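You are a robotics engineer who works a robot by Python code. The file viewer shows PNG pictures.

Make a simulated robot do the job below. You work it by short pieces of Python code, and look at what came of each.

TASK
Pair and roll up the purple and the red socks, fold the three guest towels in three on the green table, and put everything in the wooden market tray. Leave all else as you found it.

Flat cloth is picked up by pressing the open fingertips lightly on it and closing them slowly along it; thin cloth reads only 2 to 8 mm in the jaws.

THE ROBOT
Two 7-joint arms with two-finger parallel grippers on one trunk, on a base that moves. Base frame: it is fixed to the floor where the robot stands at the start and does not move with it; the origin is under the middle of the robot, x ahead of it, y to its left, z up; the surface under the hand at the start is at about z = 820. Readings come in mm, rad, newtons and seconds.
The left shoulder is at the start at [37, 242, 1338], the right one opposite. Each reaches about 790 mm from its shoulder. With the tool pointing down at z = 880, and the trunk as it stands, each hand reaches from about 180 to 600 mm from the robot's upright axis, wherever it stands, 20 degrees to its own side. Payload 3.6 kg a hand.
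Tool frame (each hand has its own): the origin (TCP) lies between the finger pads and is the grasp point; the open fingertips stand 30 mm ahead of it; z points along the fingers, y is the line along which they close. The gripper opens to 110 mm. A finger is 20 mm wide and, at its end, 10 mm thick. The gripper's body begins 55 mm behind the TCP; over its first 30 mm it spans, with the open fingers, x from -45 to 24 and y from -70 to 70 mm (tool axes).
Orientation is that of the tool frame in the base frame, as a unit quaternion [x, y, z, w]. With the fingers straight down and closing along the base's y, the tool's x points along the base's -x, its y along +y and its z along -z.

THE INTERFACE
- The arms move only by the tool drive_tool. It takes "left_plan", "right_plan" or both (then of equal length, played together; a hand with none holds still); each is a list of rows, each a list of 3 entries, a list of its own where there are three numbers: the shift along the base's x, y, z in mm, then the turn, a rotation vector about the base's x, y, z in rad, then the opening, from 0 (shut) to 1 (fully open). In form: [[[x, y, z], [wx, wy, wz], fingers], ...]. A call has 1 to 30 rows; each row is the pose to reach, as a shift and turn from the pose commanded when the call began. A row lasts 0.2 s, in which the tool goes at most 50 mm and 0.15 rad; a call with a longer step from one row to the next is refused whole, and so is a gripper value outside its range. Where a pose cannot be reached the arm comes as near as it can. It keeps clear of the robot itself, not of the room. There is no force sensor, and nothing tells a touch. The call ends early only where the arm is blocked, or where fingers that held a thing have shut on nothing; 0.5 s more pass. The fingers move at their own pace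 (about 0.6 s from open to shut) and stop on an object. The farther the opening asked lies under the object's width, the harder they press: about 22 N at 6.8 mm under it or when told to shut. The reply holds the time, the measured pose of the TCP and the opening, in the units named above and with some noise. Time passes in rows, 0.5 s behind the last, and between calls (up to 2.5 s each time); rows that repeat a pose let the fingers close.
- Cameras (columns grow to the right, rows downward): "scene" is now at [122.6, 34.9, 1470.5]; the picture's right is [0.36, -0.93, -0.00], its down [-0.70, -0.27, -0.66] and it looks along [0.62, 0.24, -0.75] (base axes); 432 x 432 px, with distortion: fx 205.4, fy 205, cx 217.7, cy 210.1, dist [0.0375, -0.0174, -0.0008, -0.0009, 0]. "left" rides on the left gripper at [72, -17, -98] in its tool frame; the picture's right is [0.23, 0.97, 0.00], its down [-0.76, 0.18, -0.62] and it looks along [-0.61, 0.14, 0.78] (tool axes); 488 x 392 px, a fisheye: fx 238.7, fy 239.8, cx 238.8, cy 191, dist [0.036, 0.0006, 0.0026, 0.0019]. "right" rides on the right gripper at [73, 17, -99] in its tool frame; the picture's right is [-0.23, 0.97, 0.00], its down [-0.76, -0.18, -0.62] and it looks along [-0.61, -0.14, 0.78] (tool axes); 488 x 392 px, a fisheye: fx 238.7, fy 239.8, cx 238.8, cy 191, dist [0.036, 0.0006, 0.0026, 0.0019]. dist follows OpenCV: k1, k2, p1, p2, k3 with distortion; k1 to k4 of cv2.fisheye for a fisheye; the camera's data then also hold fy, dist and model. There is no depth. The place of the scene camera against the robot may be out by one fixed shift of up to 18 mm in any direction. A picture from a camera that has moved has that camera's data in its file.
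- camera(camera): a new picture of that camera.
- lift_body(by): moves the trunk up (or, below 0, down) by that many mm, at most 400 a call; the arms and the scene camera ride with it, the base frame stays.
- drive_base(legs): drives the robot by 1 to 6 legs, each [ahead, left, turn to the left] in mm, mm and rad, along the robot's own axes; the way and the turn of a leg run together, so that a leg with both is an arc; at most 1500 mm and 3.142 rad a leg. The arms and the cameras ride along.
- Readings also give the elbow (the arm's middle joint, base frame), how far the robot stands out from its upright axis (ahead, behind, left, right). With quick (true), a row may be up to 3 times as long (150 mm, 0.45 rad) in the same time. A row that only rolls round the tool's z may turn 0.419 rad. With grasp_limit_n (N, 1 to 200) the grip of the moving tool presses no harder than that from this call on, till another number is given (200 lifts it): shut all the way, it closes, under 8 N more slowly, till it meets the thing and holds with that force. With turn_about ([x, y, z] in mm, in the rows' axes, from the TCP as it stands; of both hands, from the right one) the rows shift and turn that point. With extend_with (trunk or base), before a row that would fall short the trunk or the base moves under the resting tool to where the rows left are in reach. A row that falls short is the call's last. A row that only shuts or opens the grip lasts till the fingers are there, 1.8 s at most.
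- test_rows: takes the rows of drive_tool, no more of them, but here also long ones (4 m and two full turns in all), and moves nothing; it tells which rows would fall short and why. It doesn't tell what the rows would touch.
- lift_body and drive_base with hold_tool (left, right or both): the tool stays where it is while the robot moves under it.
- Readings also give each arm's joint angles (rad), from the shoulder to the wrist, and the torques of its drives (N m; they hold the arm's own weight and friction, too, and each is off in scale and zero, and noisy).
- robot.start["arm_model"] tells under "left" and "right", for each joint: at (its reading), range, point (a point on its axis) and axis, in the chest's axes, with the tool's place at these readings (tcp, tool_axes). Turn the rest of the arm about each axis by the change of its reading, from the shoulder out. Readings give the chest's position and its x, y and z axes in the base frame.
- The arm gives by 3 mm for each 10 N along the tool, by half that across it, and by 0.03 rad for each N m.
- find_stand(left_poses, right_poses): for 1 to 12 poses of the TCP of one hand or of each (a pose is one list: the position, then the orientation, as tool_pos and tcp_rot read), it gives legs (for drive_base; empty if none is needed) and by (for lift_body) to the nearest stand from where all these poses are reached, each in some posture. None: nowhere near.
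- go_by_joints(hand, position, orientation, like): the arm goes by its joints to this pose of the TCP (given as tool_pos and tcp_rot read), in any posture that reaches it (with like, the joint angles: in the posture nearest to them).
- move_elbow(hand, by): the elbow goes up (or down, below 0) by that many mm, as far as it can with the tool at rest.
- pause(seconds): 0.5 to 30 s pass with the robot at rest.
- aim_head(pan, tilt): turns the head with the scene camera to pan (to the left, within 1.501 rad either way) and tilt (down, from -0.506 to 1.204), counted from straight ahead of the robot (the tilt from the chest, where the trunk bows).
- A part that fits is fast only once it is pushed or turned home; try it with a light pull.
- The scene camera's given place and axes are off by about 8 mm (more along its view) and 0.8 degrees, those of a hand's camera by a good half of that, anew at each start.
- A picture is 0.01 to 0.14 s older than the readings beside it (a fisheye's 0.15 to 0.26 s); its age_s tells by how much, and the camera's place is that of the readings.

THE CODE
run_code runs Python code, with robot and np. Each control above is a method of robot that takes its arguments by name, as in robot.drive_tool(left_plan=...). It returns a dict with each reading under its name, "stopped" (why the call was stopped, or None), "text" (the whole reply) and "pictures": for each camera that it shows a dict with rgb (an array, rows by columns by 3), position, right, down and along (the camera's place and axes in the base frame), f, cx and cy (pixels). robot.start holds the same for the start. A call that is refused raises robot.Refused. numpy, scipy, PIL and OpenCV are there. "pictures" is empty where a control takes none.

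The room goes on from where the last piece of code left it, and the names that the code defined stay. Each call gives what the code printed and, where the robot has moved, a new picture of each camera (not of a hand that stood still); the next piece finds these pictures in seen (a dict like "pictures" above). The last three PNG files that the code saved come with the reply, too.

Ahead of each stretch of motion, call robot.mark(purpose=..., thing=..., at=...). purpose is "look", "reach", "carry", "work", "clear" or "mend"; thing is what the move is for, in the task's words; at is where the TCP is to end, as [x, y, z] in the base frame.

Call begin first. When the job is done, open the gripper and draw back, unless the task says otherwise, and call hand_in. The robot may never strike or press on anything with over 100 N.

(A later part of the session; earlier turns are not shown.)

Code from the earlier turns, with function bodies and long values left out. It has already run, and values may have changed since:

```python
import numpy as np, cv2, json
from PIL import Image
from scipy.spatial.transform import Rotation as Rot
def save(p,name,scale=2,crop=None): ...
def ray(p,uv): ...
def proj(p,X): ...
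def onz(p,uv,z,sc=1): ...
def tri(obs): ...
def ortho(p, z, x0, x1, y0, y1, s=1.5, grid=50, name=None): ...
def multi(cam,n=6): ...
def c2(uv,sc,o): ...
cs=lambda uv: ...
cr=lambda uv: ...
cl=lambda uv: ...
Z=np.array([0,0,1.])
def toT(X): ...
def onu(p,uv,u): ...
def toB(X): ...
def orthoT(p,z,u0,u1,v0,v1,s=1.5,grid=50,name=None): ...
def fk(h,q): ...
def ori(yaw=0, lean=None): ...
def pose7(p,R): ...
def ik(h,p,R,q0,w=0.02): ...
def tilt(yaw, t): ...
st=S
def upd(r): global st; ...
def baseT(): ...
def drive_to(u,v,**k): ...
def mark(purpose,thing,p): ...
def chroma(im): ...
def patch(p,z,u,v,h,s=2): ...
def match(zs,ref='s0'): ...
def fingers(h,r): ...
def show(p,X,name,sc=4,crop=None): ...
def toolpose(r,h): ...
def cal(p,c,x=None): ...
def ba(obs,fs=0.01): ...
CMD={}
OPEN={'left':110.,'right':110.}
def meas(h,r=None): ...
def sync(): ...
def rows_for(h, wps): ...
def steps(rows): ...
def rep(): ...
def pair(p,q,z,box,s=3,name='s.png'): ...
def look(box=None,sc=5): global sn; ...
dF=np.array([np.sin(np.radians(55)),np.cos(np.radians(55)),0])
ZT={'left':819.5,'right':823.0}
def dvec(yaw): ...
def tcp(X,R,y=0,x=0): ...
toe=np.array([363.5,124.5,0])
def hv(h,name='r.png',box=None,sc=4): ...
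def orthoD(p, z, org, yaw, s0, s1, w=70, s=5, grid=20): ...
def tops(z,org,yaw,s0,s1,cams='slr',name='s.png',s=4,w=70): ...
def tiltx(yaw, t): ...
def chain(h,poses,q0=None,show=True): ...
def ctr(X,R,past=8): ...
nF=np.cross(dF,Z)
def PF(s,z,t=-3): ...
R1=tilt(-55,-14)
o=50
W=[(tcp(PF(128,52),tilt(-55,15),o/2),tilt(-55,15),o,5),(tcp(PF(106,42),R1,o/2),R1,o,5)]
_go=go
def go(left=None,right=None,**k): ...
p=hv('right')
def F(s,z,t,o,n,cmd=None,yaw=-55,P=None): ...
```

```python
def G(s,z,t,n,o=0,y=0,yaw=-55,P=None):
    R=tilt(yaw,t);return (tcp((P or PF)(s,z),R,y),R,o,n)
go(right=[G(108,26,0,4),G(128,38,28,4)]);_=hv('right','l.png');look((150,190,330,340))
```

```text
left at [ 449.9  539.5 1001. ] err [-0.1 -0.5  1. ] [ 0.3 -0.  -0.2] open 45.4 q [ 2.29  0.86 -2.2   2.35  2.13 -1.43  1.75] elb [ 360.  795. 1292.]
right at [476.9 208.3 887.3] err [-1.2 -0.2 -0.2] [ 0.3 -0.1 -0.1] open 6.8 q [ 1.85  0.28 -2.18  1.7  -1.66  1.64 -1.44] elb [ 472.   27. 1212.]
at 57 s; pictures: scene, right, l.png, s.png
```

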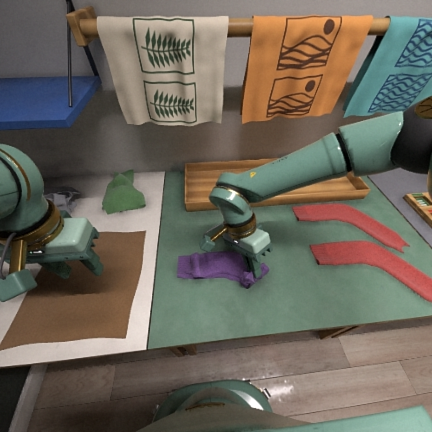

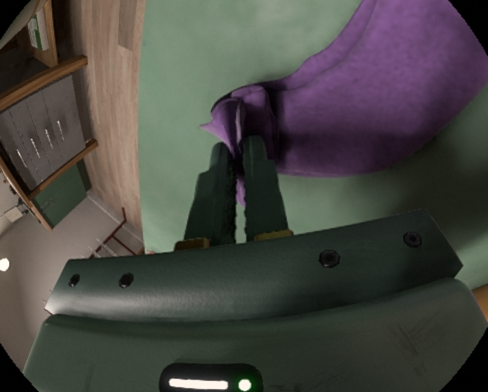

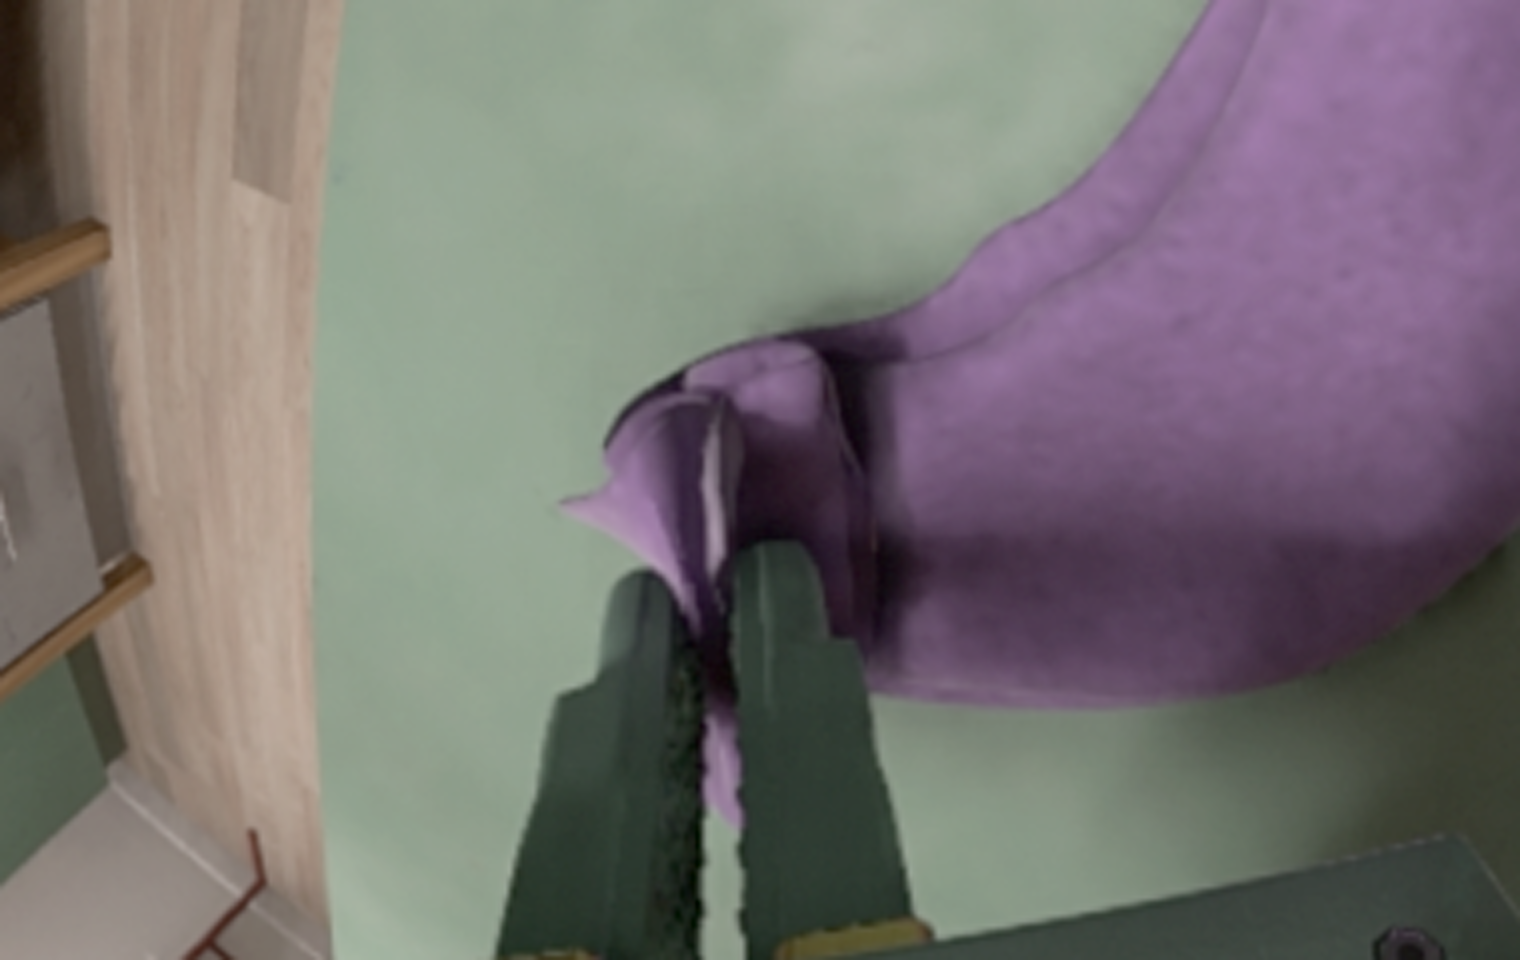

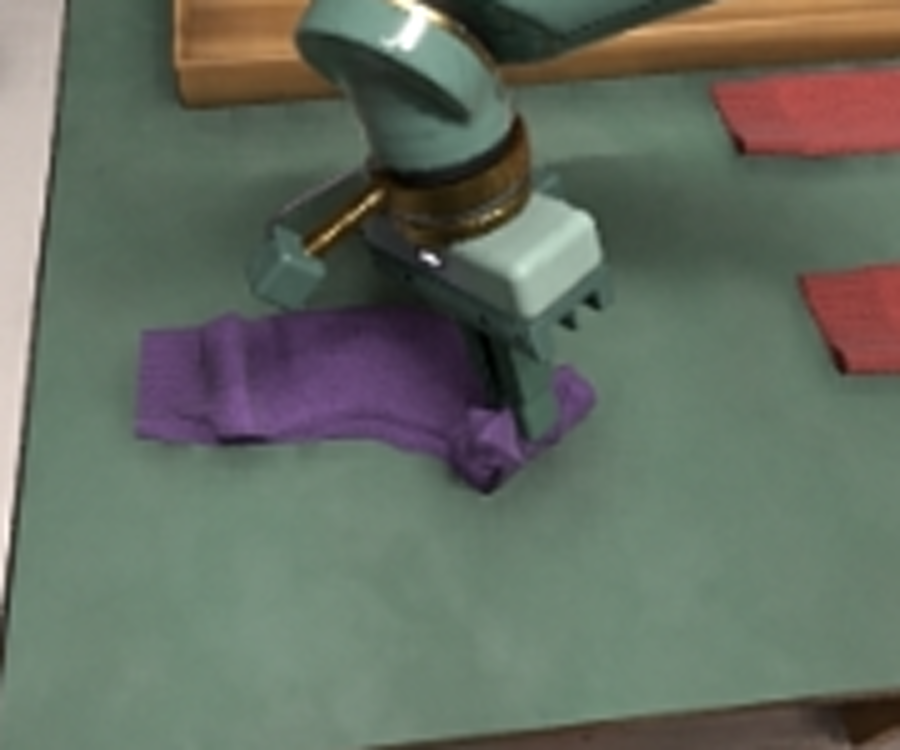

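```python
go(right=[G(150,32,44,3),G(166,19,50,3),G(168,22,50,2,22,11),G(194,26,48,3,26,13),G(200,44,40,2,30,15)]);_=hv('right','l.png');look((150,190,330,340));tops(840,toe,-55,60,260,'sr',name='r.png',s=5)
```

```text
left at [ 449.9  539.6 1000.8] err [-0.1 -0.4  0.8] [ 0.2  0.1 -0.2] open 45.4 q [ 2.29  0.86 -2.2   2.35  2.13 -1.43  1.75] elb [ 360.  795. 1291.]
right at [531.7 246.5 898.7] err [-0.3  0.4 -0.9] [-0.2 -0.1 -0.1] open 29.5 q [ 1.74  0.02 -2.14  1.14 -1.74  2.12 -1.92] elb [ 478.  109. 1177.]
at 62 s; pictures: scene, right, l.png, s.png, r.png
```

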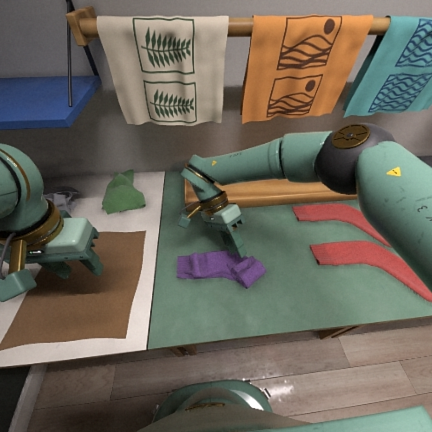

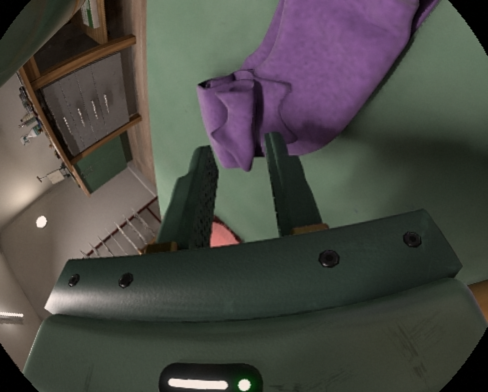

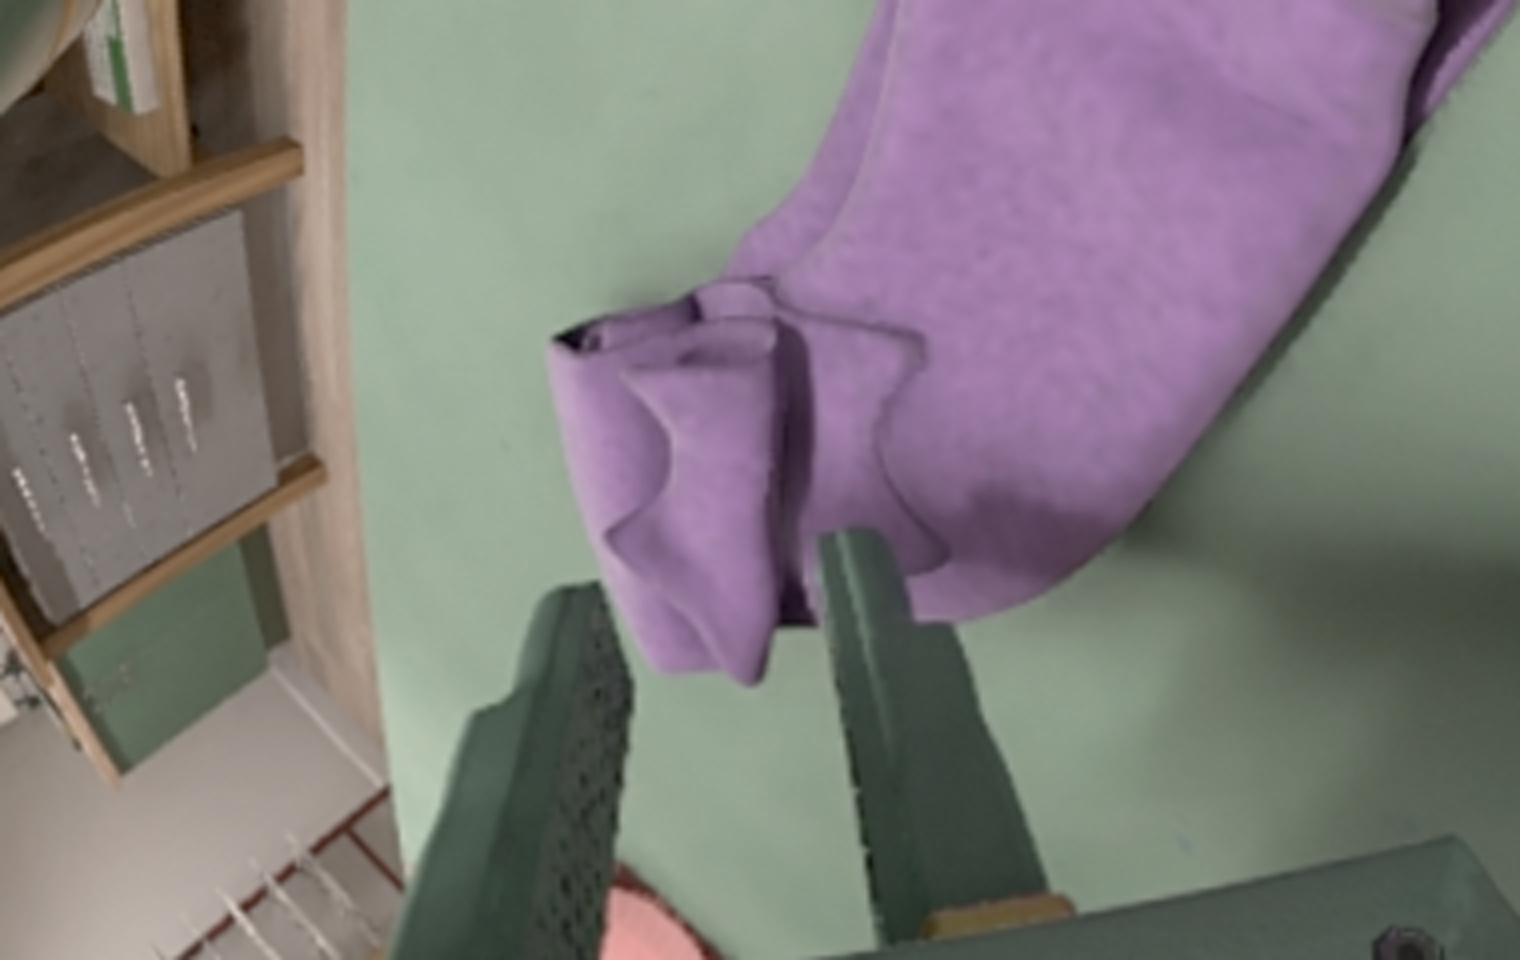

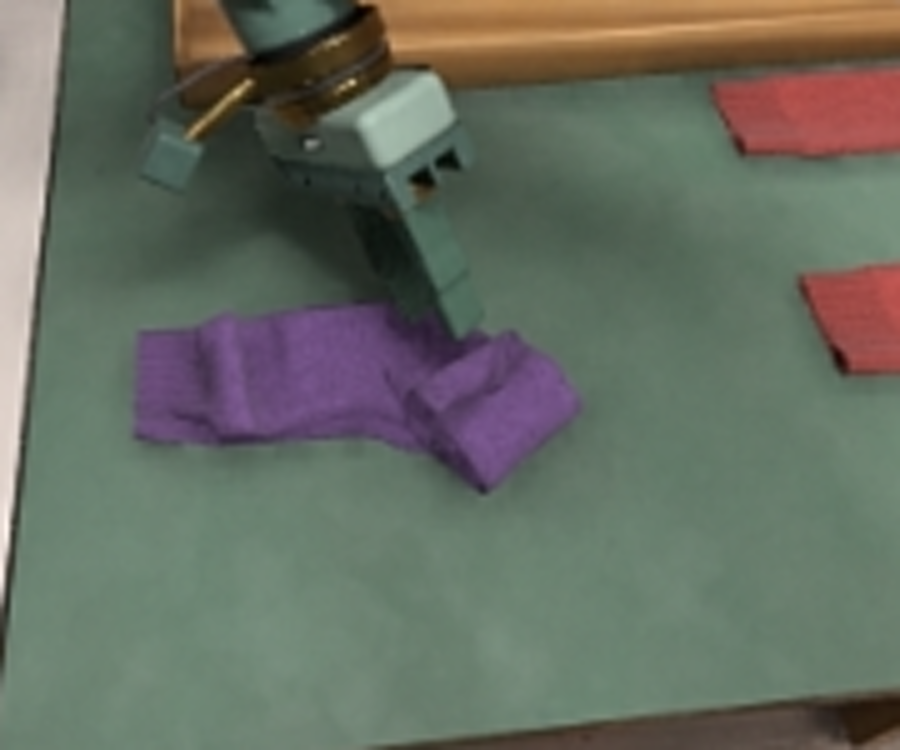

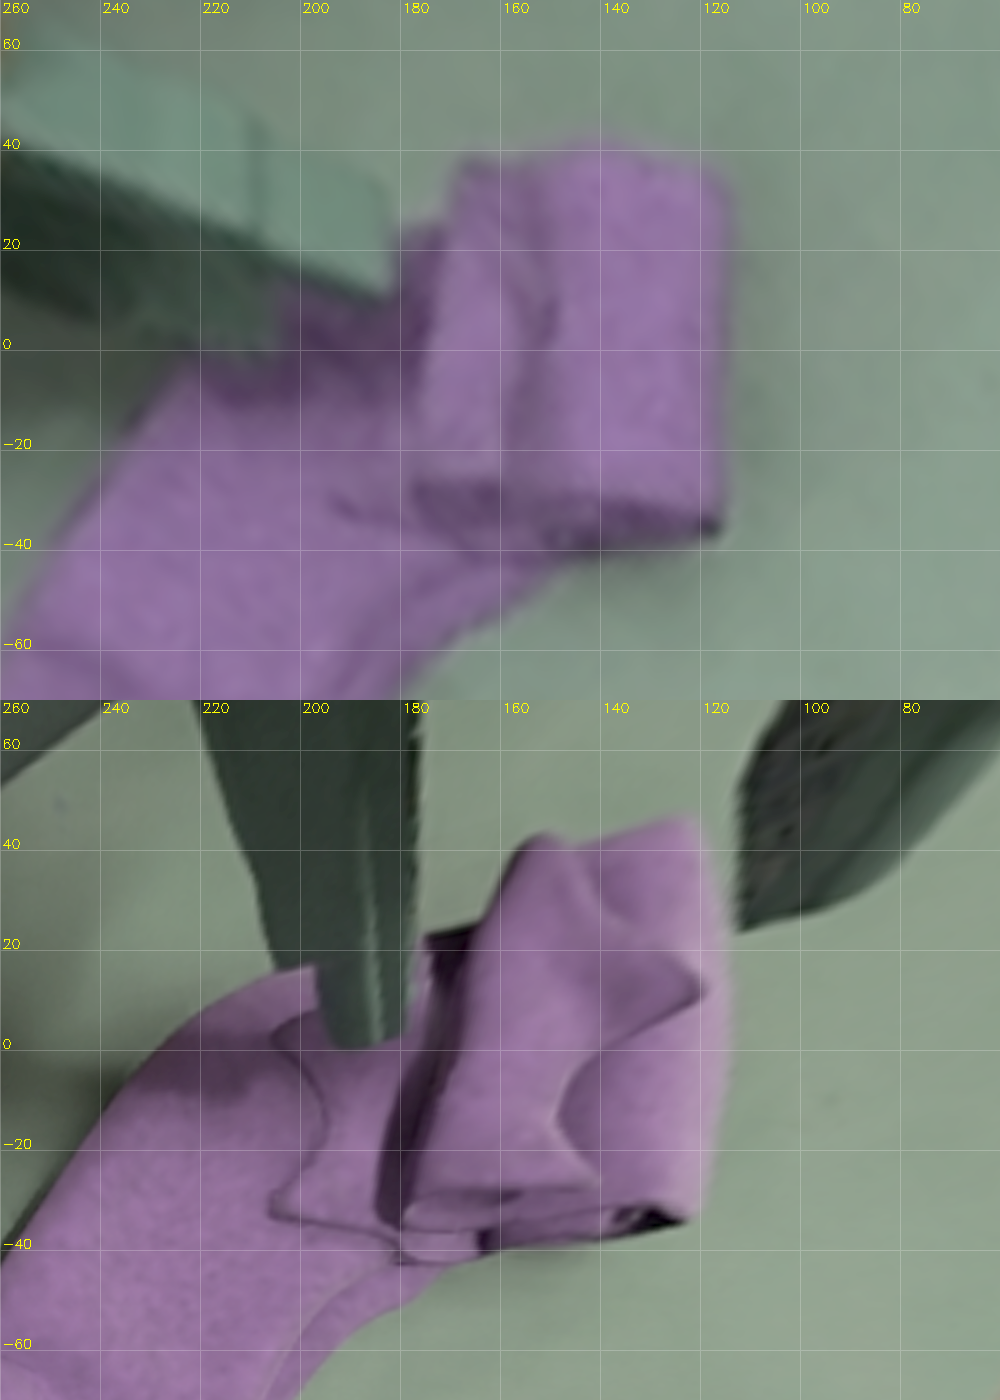

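```python
mark('mend','purple socks',G(20,10,0,1)[0])
go(right=[G(200,26,30,3,4),G(188,18,26,2,4),G(140,16,18,5,4),G(105,13,12,4,4)]);_=hv('right','l.png');look((150,190,330,340))
```

```text
left at [ 449.8  539.4 1001. ] err [-0.2 -0.6  1. ] [ 0.3 -0.  -0.2] open 45.4 q [ 2.29  0.86 -2.2   2.35  2.13 -1.43  1.75] elb [ 360.  795. 1291.]
right at [452.4 191.  865. ] err [-0.5  0.3 -0.3] [0.1 0.2 0.1] open 3.1 q [ 1.7   0.55 -2.01  2.03 -2.08  1.56 -1.17] elb [ 446.  -49. 1168.]
at 65 s; pictures: scene, right, l.png, s.png
```

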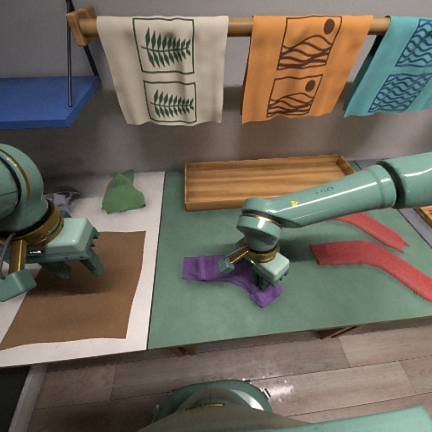

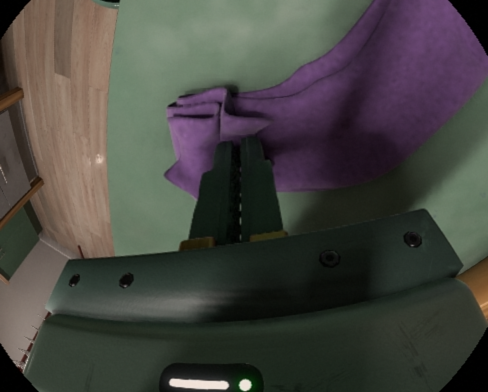

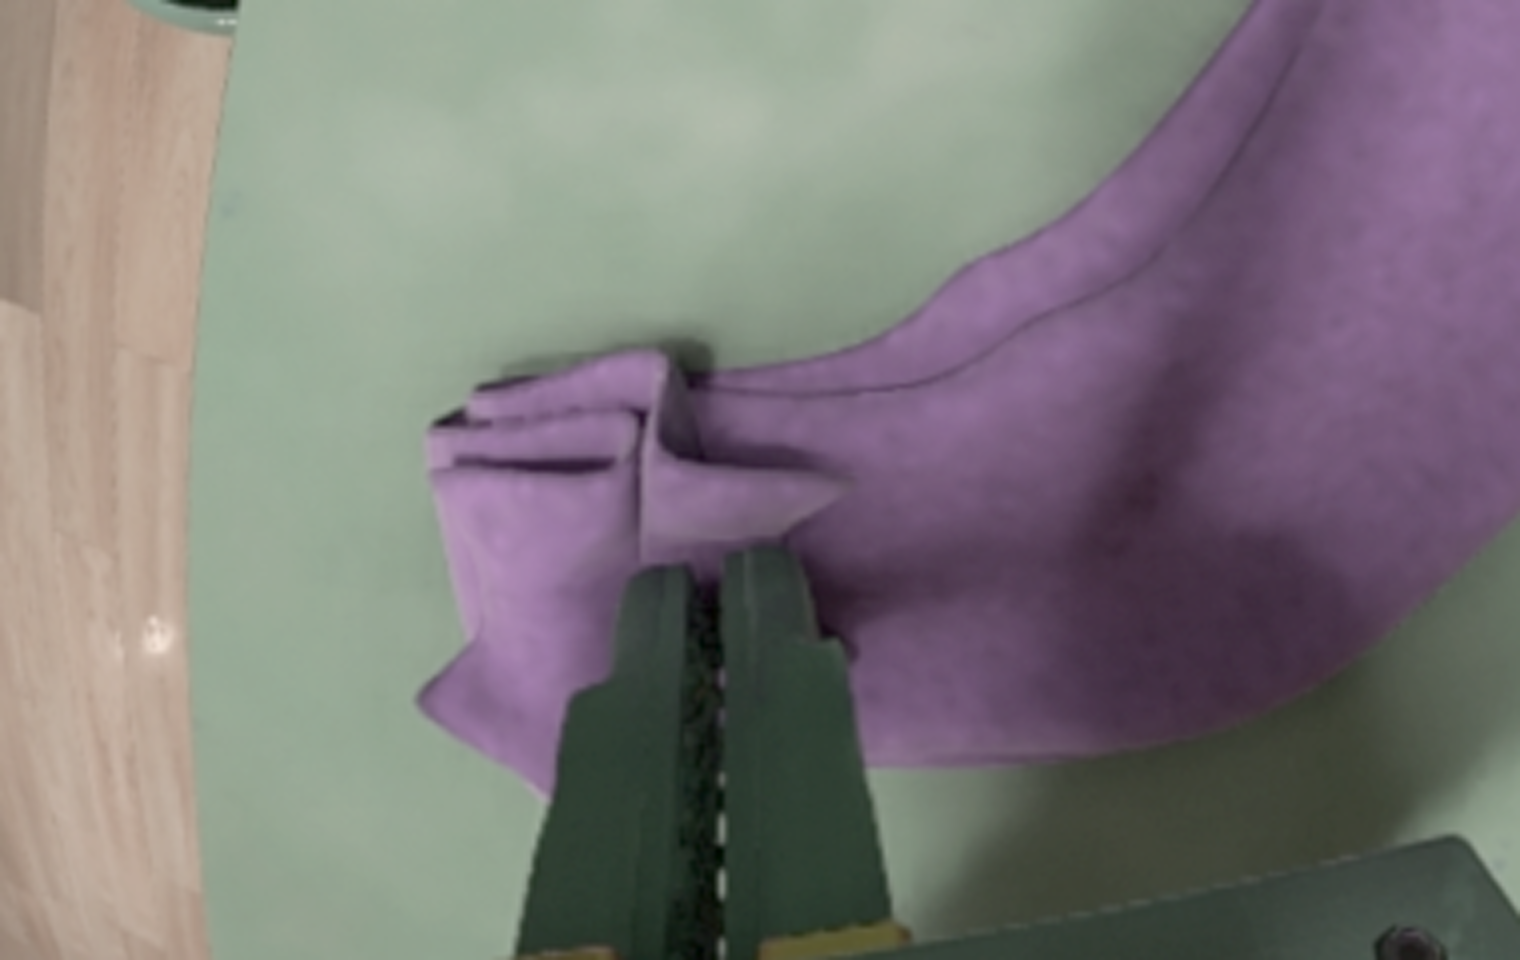

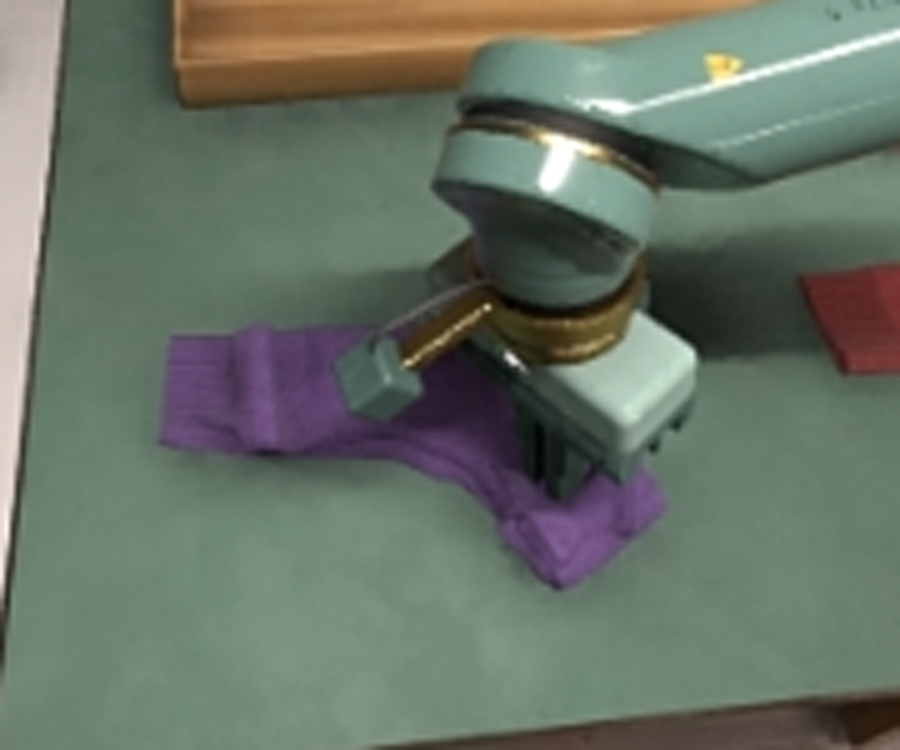

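```python
go(left=[([495,420,930],None,20,5),([510,364,875],None,6,3),([510,362,853.5],None,6,3)])
go(right=[G(60,11,4,5,4),G(15,10,-2,5,4)]);_=hv('right','l.png');look((150,190,330,340))
```

```text
left at [509.9 361.8 854.7] err [-0.1 -0.2  1.2] [ 0.5  0.2 -0.2] open 7.0 q [ 1.8   0.18 -2.14  1.75  1.89 -1.2   1.88] elb [ 477.  604. 1198.]
right at [452.8 191.  864.9] err [-0.1  0.3 -0.4] [-0.   0.2  0.1] open 3.1 q [ 1.7   0.54 -2.01  2.02 -2.08  1.56 -1.17] elb [ 447.  -48. 1168.]
left at [510.  361.9 854.7] err [-0.  -0.1  1.2] [ 0.5  0.2 -0.2] open 7.0 q [ 1.8   0.18 -2.14  1.75  1.89 -1.2   1.88] elb [ 477.  604. 1198.]
right at [372.6 135.6 862.6] err [-0.6  0.7 -0.4] [-0.   0.2  0.3] open 3.3 q [ 1.67  0.89 -2.15  2.5  -2.56  1.46 -0.88] elb [ 381. -136. 1160.]
at 71 s; pictures: scene, right, left, l.png, s.png
```

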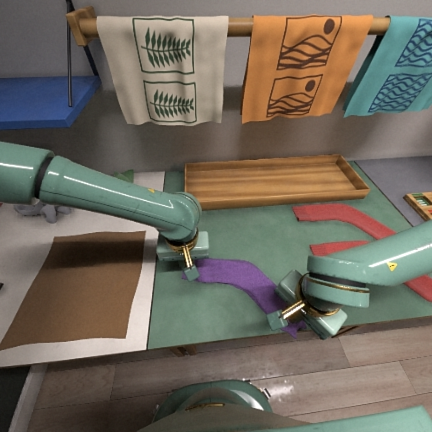

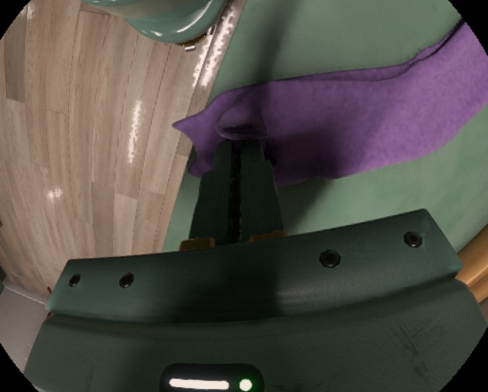

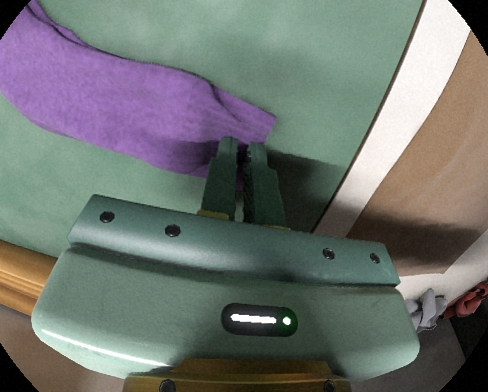

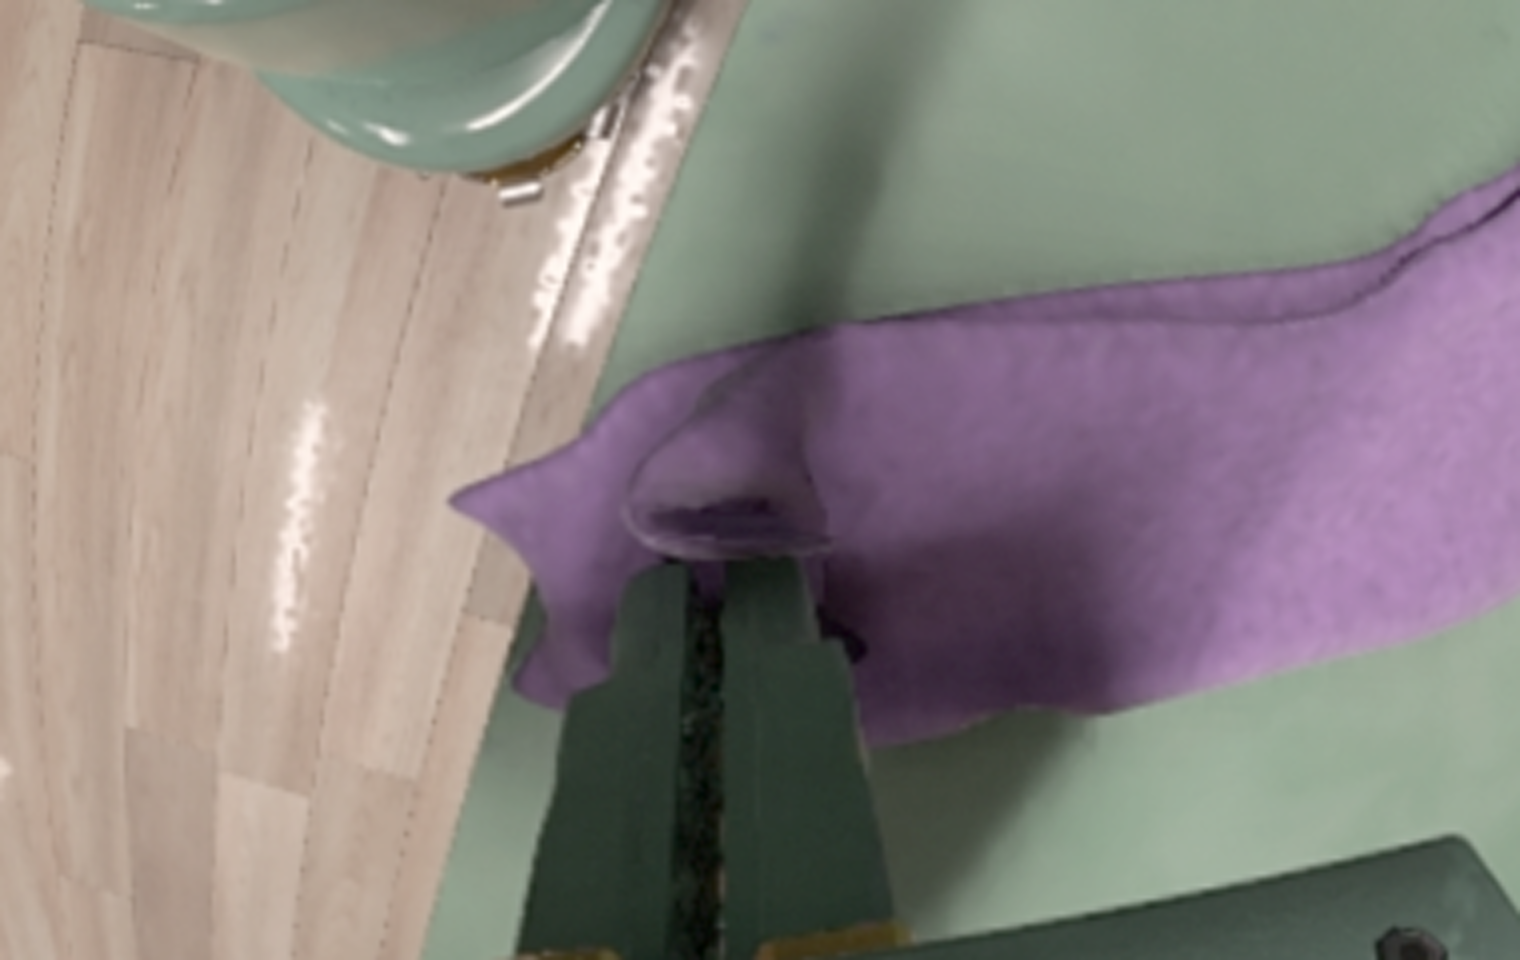

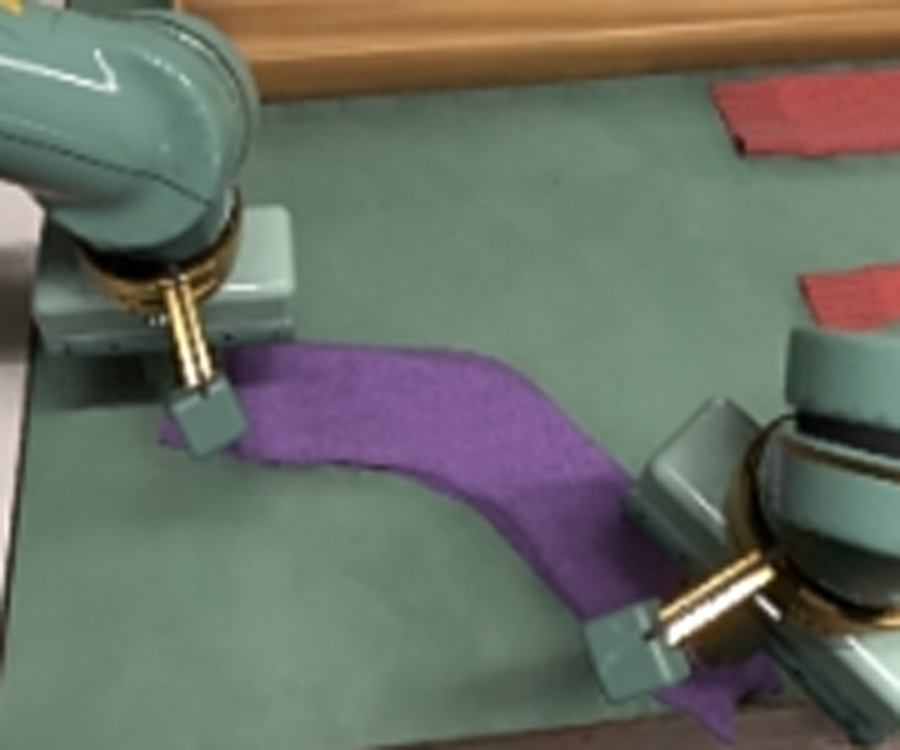

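```python
go(left=[([510,366,890],None,10,3),([470,500,980],None,45,6)],right=[G(2,20,-4,2,4),F(16,34,-6,40,4)])
p=hv('right','l.png');Image.fromarray(orthoD(p,828,toe,-55,-60,240,s=5)).save('r.png')
_=orthoT(cal(multi('scene'),'s'),827,320,580,80,420,s=3.5,grid=20,name='s.png')
```

```text
left at [510.1 362.1 860.5] err [  40.1 -137.9 -119.5] [ 0.5  0.2 -0.2] open 7.0 q [ 1.82  0.18 -2.13  1.76  1.91 -1.21  1.88] elb [ 476.  605. 1202.]
right at [372.  134.3 863. ] err [ 16.   11.4 -21.7] [-1.9  3.5  0.2] open 3.3 q [ 1.67  0.9  -2.15  2.51 -2.56  1.45 -0.88] elb [ 377. -140. 1160.]
at 72 s; pictures: scene, left, l.png, r.png, s.png
```

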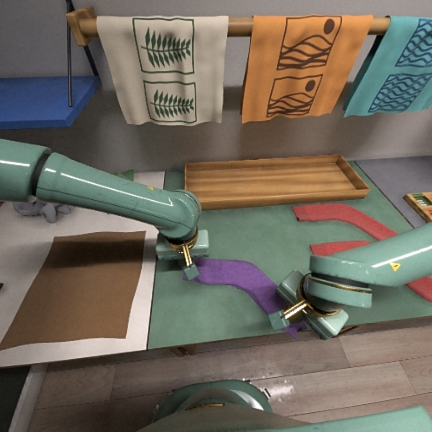

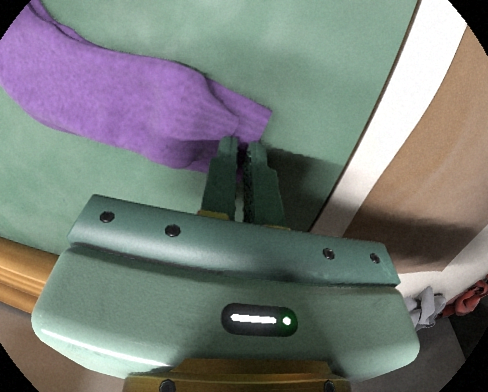

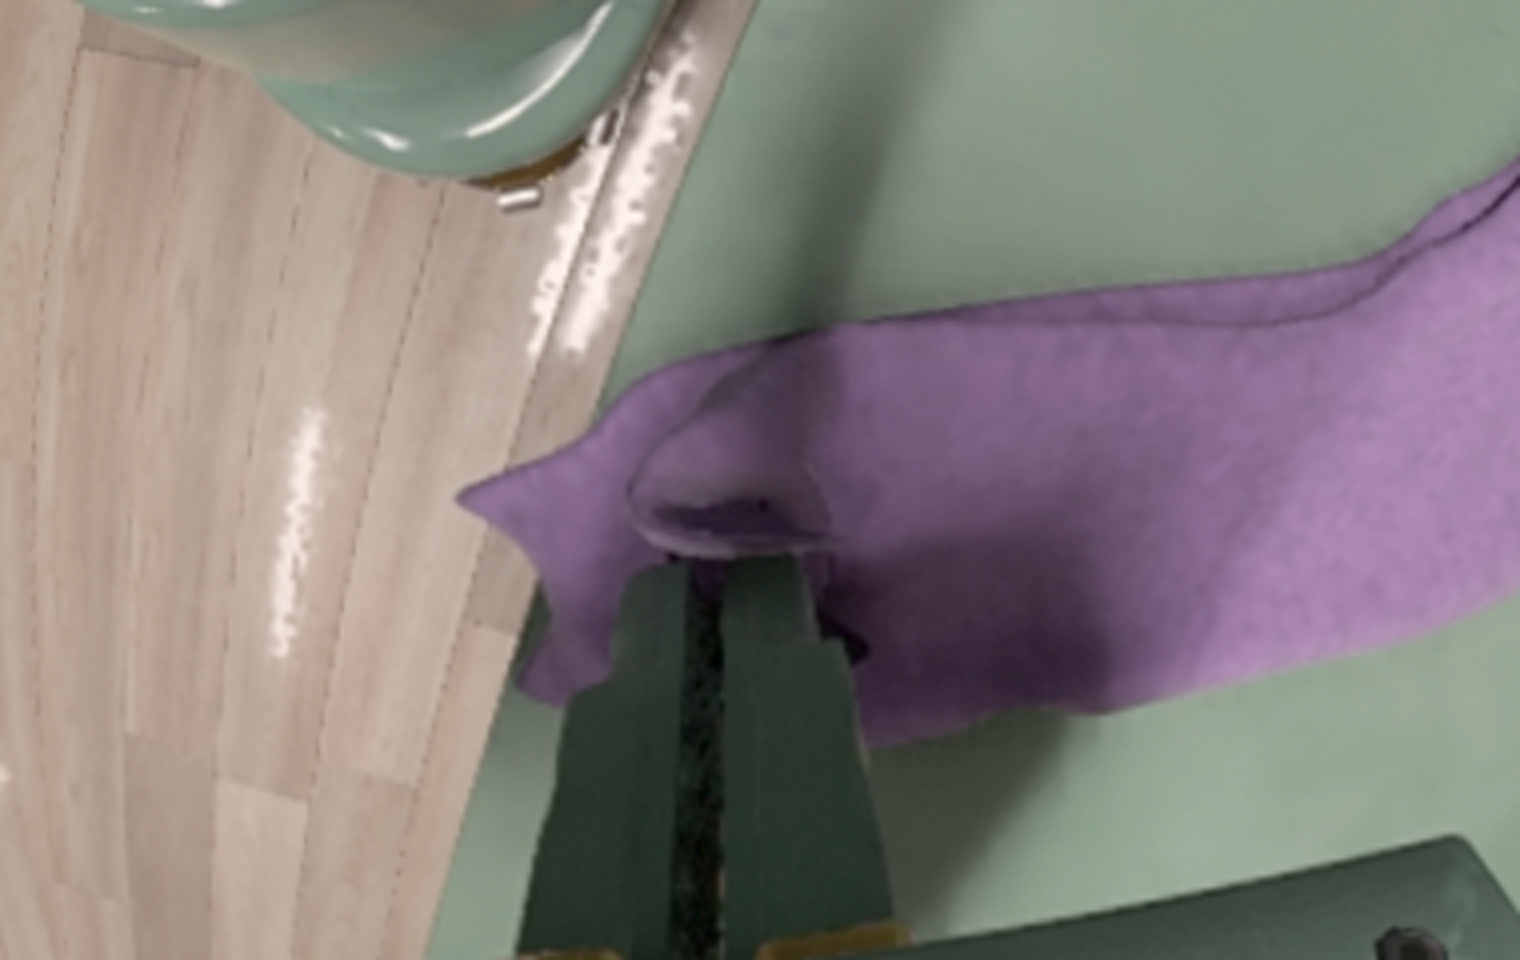

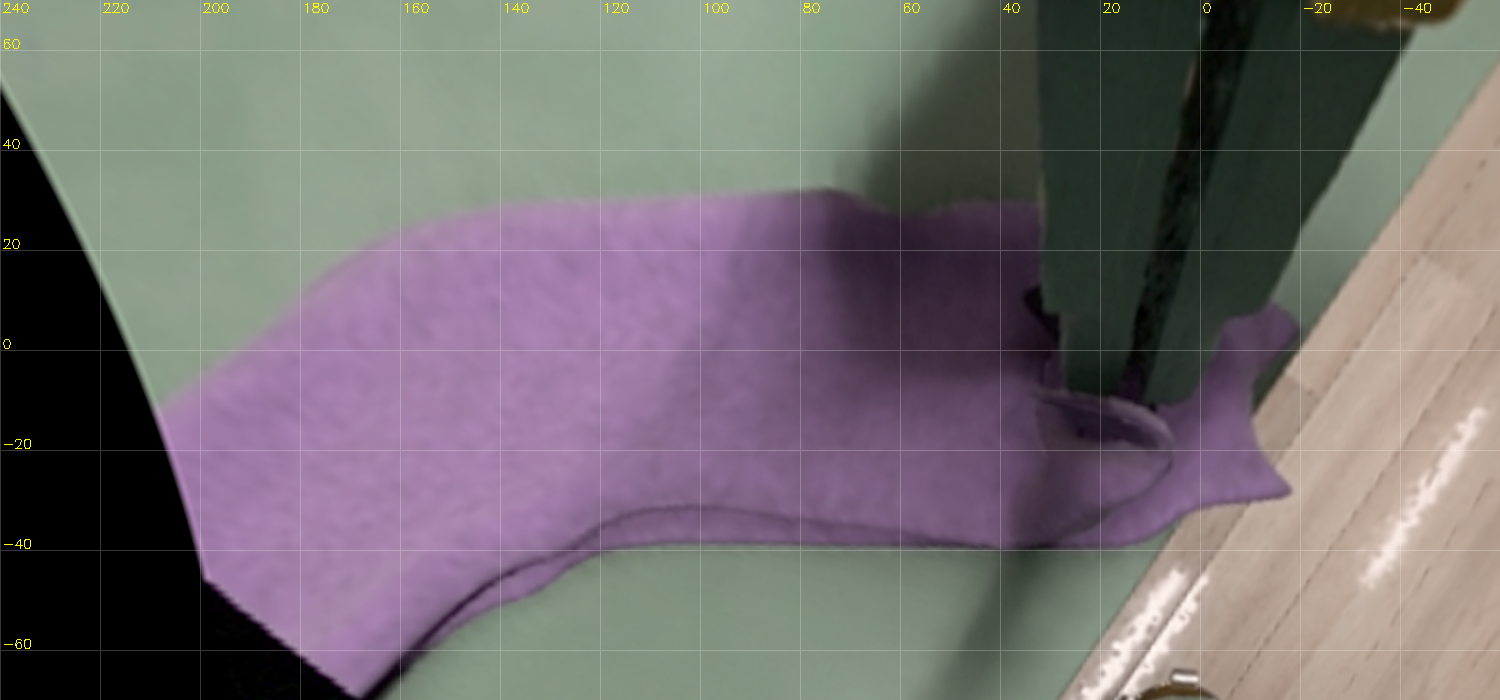

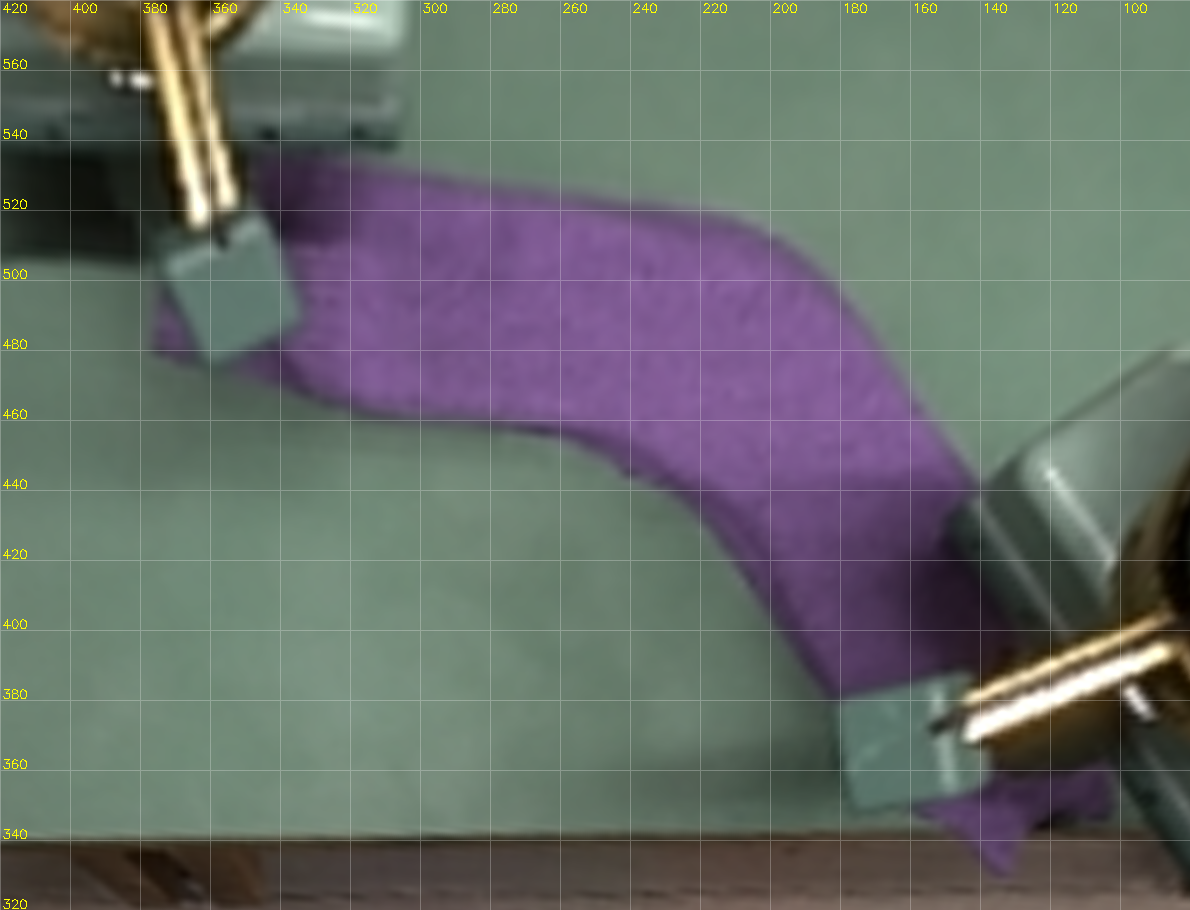

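```python
print(st['text'][:400]);sync();OPEN['left']=7.;OPEN['right']=4.
_go0=_go
def _go(l,r,**k):
    res=_go0(l,r,**k)
    if res is not None and any(np.linalg.norm(meas(h)[0]-CMD[h][0])>9 for h in CMD):
        print(res['text'][:400]);sync();raise RuntimeError('fell short')
    return res
def chainB(h,poses,base,dz,q0=None,show=True):
    bow=0.046-dz*0.000665;c=np.array([base[0]+19-dz*0.24,base[1],1338.7+dz]);C=Rot.from_rotvec([0,bow,0]).as_matrix()
    q=np.array(st[h+'_joint angles'] if q0 is None else q0);Q=[]
    for p,R in poses:
        for k in range(3): q,ep,er=ik(h,C.T@(np.array(p)-c),C.T@R,q)
        if show: print(h[0],np.round(p),q.round(2),'err',round(ep,1),round(er,1),'elbow',(C@fk(h,q)[2][3]+c).round())
    return q
PL=lambda s,z,t=0:np.array([492+t,s+50,ZT['right']+z])
seq=[x[:2] for x in(G(5,5,-10,1),G(5,5,-18,1),G(70,15,50,1),G(55,8,-25,1),G(130,20,50,1),G(115,8,-30,1),G(190,20,50,1,yaw=-10,P=PL),G(190,8,-35,1,yaw=0,P=PL),G(260,20,50,1,yaw=0,P=PL),G(250,8,-35,1,yaw=0,P=PL),G(330,20,45,1,yaw=0,P=PL))]
for base,dz in(((88,333),-90),((40,333),-150),((40,333),-120)):
    print(base,dz);chainB('right',seq,base,dz)
```

```text
t: 71.6
left_tool_pos: [416.4, 466.8, 860.5]
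left_tcp_rot: [-0.111, 0.994, 0.004, -0.002]
left_opening: 7.0
left_joint angles: [1.819, 0.178, -2.133, 1.759, 1.908, -1.206, 1.88]
left_joint torques: [17.66, -0.07, 4.05, -0.24, 0.08, -0.04, 0.03]
left_elbow: [329.0, 695.9, 1202.0]
right_tool_pos: [332.6, 214.0, 863.0]
right_tcp_rot: [0.358, 0.934, 0.018, 0.003]
right_opening: 3.3
right_joint angles:
(88, 333) -90
r [362. 127. 858.] [ 1.58  0.86 -2.4   2.38 -2.84  1.16 -0.64] err 0.9 0.6 elbow [ 363. -132. 1205.]
r [358. 125. 857.] [ 1.17  1.13 -1.94  2.38 -2.84  1.16 -0.99] err 8.7 5.5 elbow [ 282. -179. 1161.]
r [438. 180. 857.] [ 1.36  0.21 -2.02  1.27 -2.1   2.21 -1.87] err 0.0 0.0 elbow [ 439.   53. 1138.]
r [396. 151. 858.] [ 0.96  1.08 -1.66  2.31 -2.84  1.13 -1.07] err 9.8 6.5 elbow [ 277. -170. 1132.]
r [487. 215. 862.] [ 1.33  0.01 -1.98  0.88 -2.22  2.39 -2.17] err 0.0 0.0 elbow [ 438.  114. 1131.]
r [444. 184. 857.] [ 1.06  0.94 -1.7   2.19 -2.84  1.07 -0.99] err 9.0 6.4 elbow [ 314. -144. 1124.]
r [496. 263. 862.] [ 1.43 -0.26 -2.27  1.   -2.31  2.23 -2.45] err 0.0 0.0 elbow [ 431.  192. 1157.]
r [492. 223. 856.] [ 1.02  0.8  -1.5   1.81 -1.96  0.92 -2.53] err 0.0 0.0 elbow [ 338. -113. 1104.]
r [492. 333. 862.] [ 1.27 -0.38 -2.04  0.83 -2.84  2.49 -2.78] err 4.6 1.3 elbow [ 399.  231. 1123.]
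r [492. 283. 856.] [ 0.55  0.47 -0.85  1.77 -2.52  1.48 -2.76] err 0.0 0.0 elbow [289. -32. 995.]
r [492. 401. 864.] [ 1.26 -0.38 -1.88  0.9  -2.84  2.37 -2.66] err 27.2 7.7 elbow [ 399.  233. 1125.]
(40, 333) -150
r [362. 127. 858.] [ 1.66  0.99 -2.15  2.44 -2.61  1.31 -0.93] err 0.0 0.0 elbow [ 305. -156. 1160.]
r [358. 125. 857.] [ 1.62  1.08 -2.18  2.49 -2.81  1.22 -0.85] err 1.0 0.2 elbow [ 280. -173. 1153.]
r [438. 180. 857.] [ 1.59  0.18 -2.11  1.27 -1.95  2.25 -1.96] err 0.0 0.0 elbow [ 422.   60. 1133.]
r [396. 151. 858.] [ 1.51  1.03 -2.03  2.41 -2.84  1.18 -0.83] err 1.2 0.8 elbow [ 291. -162. 1136.]
r [487. 215. 862.] [ 1.56 -0.03 -2.14  0.85 -2.04  2.44 -2.29] err 0.0 0.0 elbow [ 419.  126. 1122.]
r [444. 184. 857.] [ 1.5   0.9  -1.97  2.28 -2.84  1.11 -0.77] err 1.2 0.8 elbow [ 322. -136. 1129.]
r [496. 263. 862.] [ 1.65 -0.28 -2.32  1.02 -2.15  2.24 -2.54] err 0.0 0.0 elbow [ 407.  197. 1148.]
r [492. 223. 856.] [ 1.27  0.81 -1.56  1.81 -1.82  0.99 -2.55] err 0.0 0.0 elbow [ 329. -114. 1084.]
r [492. 333. 862.] [ 1.46 -0.38 -2.02  0.84 -2.84  2.6  -2.95] err 3.1 0.9 elbow [ 382.  232. 1103.]
r [492. 283. 856.] [ 0.66  0.39 -0.71  1.78 -2.61  1.75 -2.86] err 0.0 0.0 elbow [280. -10. 940.]
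r [492. 401. 864.] [ 1.44 -0.38 -1.84  0.9  -2.84  2.48 -2.81] err 26.5 7.4 elbow [ 381.  233. 1103.]
(40, 333) -120
r [362. 127. 858.] [ 1.57  0.95 -2.17  2.35 -2.66  1.24 -0.9 ] err 0.0 0.0 elbow [ 305. -149. 1176.]
r [358. 125. 857.] [ 1.49  1.05 -2.14  2.4  -2.84  1.17 -0.85] err 0.8 0.5 elbow [ 276. -167. 1165.]
r [438. 180. 857.] [ 1.49  0.14 -2.11  1.14 -2.    2.25 -2.02] err 0.0 0.0 elbow [ 410.   72. 1139.]
r [396. 151. 858.] [ 1.35  1.01 -1.94  2.31 -2.84  1.13 -0.89] err 2.7 1.8 elbow [ 280. -159. 1142.]
r [487. 215. 862.] [ 1.43 -0.1  -2.13  0.64 -2.15  2.47 -2.41] err 0.0 0.0 elbow [ 400.  148. 1121.]
r [444. 184. 857.] [ 1.35  0.89 -1.89  2.18 -2.84  1.06 -0.84] err 2.4 1.7 elbow [ 309. -133. 1133.]
r [496. 263. 862.] [ 1.52 -0.3  -2.32  0.86 -2.24  2.24 -2.61] err 0.0 0.0 elbow [ 391.  204. 1146.]
r [492. 223. 856.] [ 1.13  0.76 -1.47  1.72 -1.86  1.01 -2.63] err 0.0 0.0 elbow [ 316. -103. 1087.]
r [492. 333. 862.] [ 1.36 -0.38 -2.01  0.76 -2.84  2.49 -2.89] err 8.3 2.3 elbow [ 367.  232. 1113.]
r [492. 283. 856.] [ 0.66  0.41 -0.78  1.68 -2.53  1.61 -2.85] err 0.0 0.0 elbow [275. -14. 973.]
r [492. 401. 864.] [ 1.35 -0.38 -1.84  0.84 -2.84  2.37 -2.76] err 30.8 8.6 elbow [ 367.  233. 1115.]
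at 72 s; pictures: none, as the robot has not moved
```

```python
r=upd(robot.drive_base(legs=[[-50,0,0]],hold_tool='both'));rep();print(baseT());sync()
mark('work','purple socks',G(18,6,-8,1)[0])
def PF(s,z,t=None): return toe+s*dF+(TT if t is None else t)*nF+[0,0,ZT['right']+z]
TT=-6
go(left=[([510,366,890],None,10,3),([470,500,980],None,45,6)],right=[F(19,10,-2,22,3),F(20,9,-5,35,2),F(20,6.5,-8.5,35,2)])
p=hv('right','l.png');Image.fromarray(orthoD(p,827,toe,-55,-60,140,s=6)).save('r.png')
```

```text
left at [510.1 361.9 860.4] err [-0.  -0.2 -0.1] [-0.  -0.1  0.1] open 7.0 q [ 1.78  0.17 -2.09  1.56  2.   -1.25  1.7 ] elb [ 427.  601. 1190.]
right at [372.  133.8 863.1] err [-0.  -0.5  0.1] [-0.1 -0.5  0.1] open 3.3 q [ 1.7   0.88 -2.1   2.35 -2.41  1.39 -1.02] elb [ 332. -135. 1168.]
(array([ 45.6, 330.8]), 0.0049)
left at [469.6 500.1 980.1] err [-0.4  0.1  0.1] [ 0.1 -0.2 -0.1] open 45.0 q [ 2.12  0.66 -2.11  2.05  2.13 -1.41  1.67] elb [ 361.  746. 1275.]
right at [358.5 128.5 857.4] err [-0.1  0.1  0.8] [-0.2 -0.1  0.1] open 35.2 q [ 1.66  0.97 -2.14  2.44 -2.6   1.35 -0.93] elb [ 312. -152. 1159.]
at 76 s; pictures: scene, right, left, l.png, r.png
```

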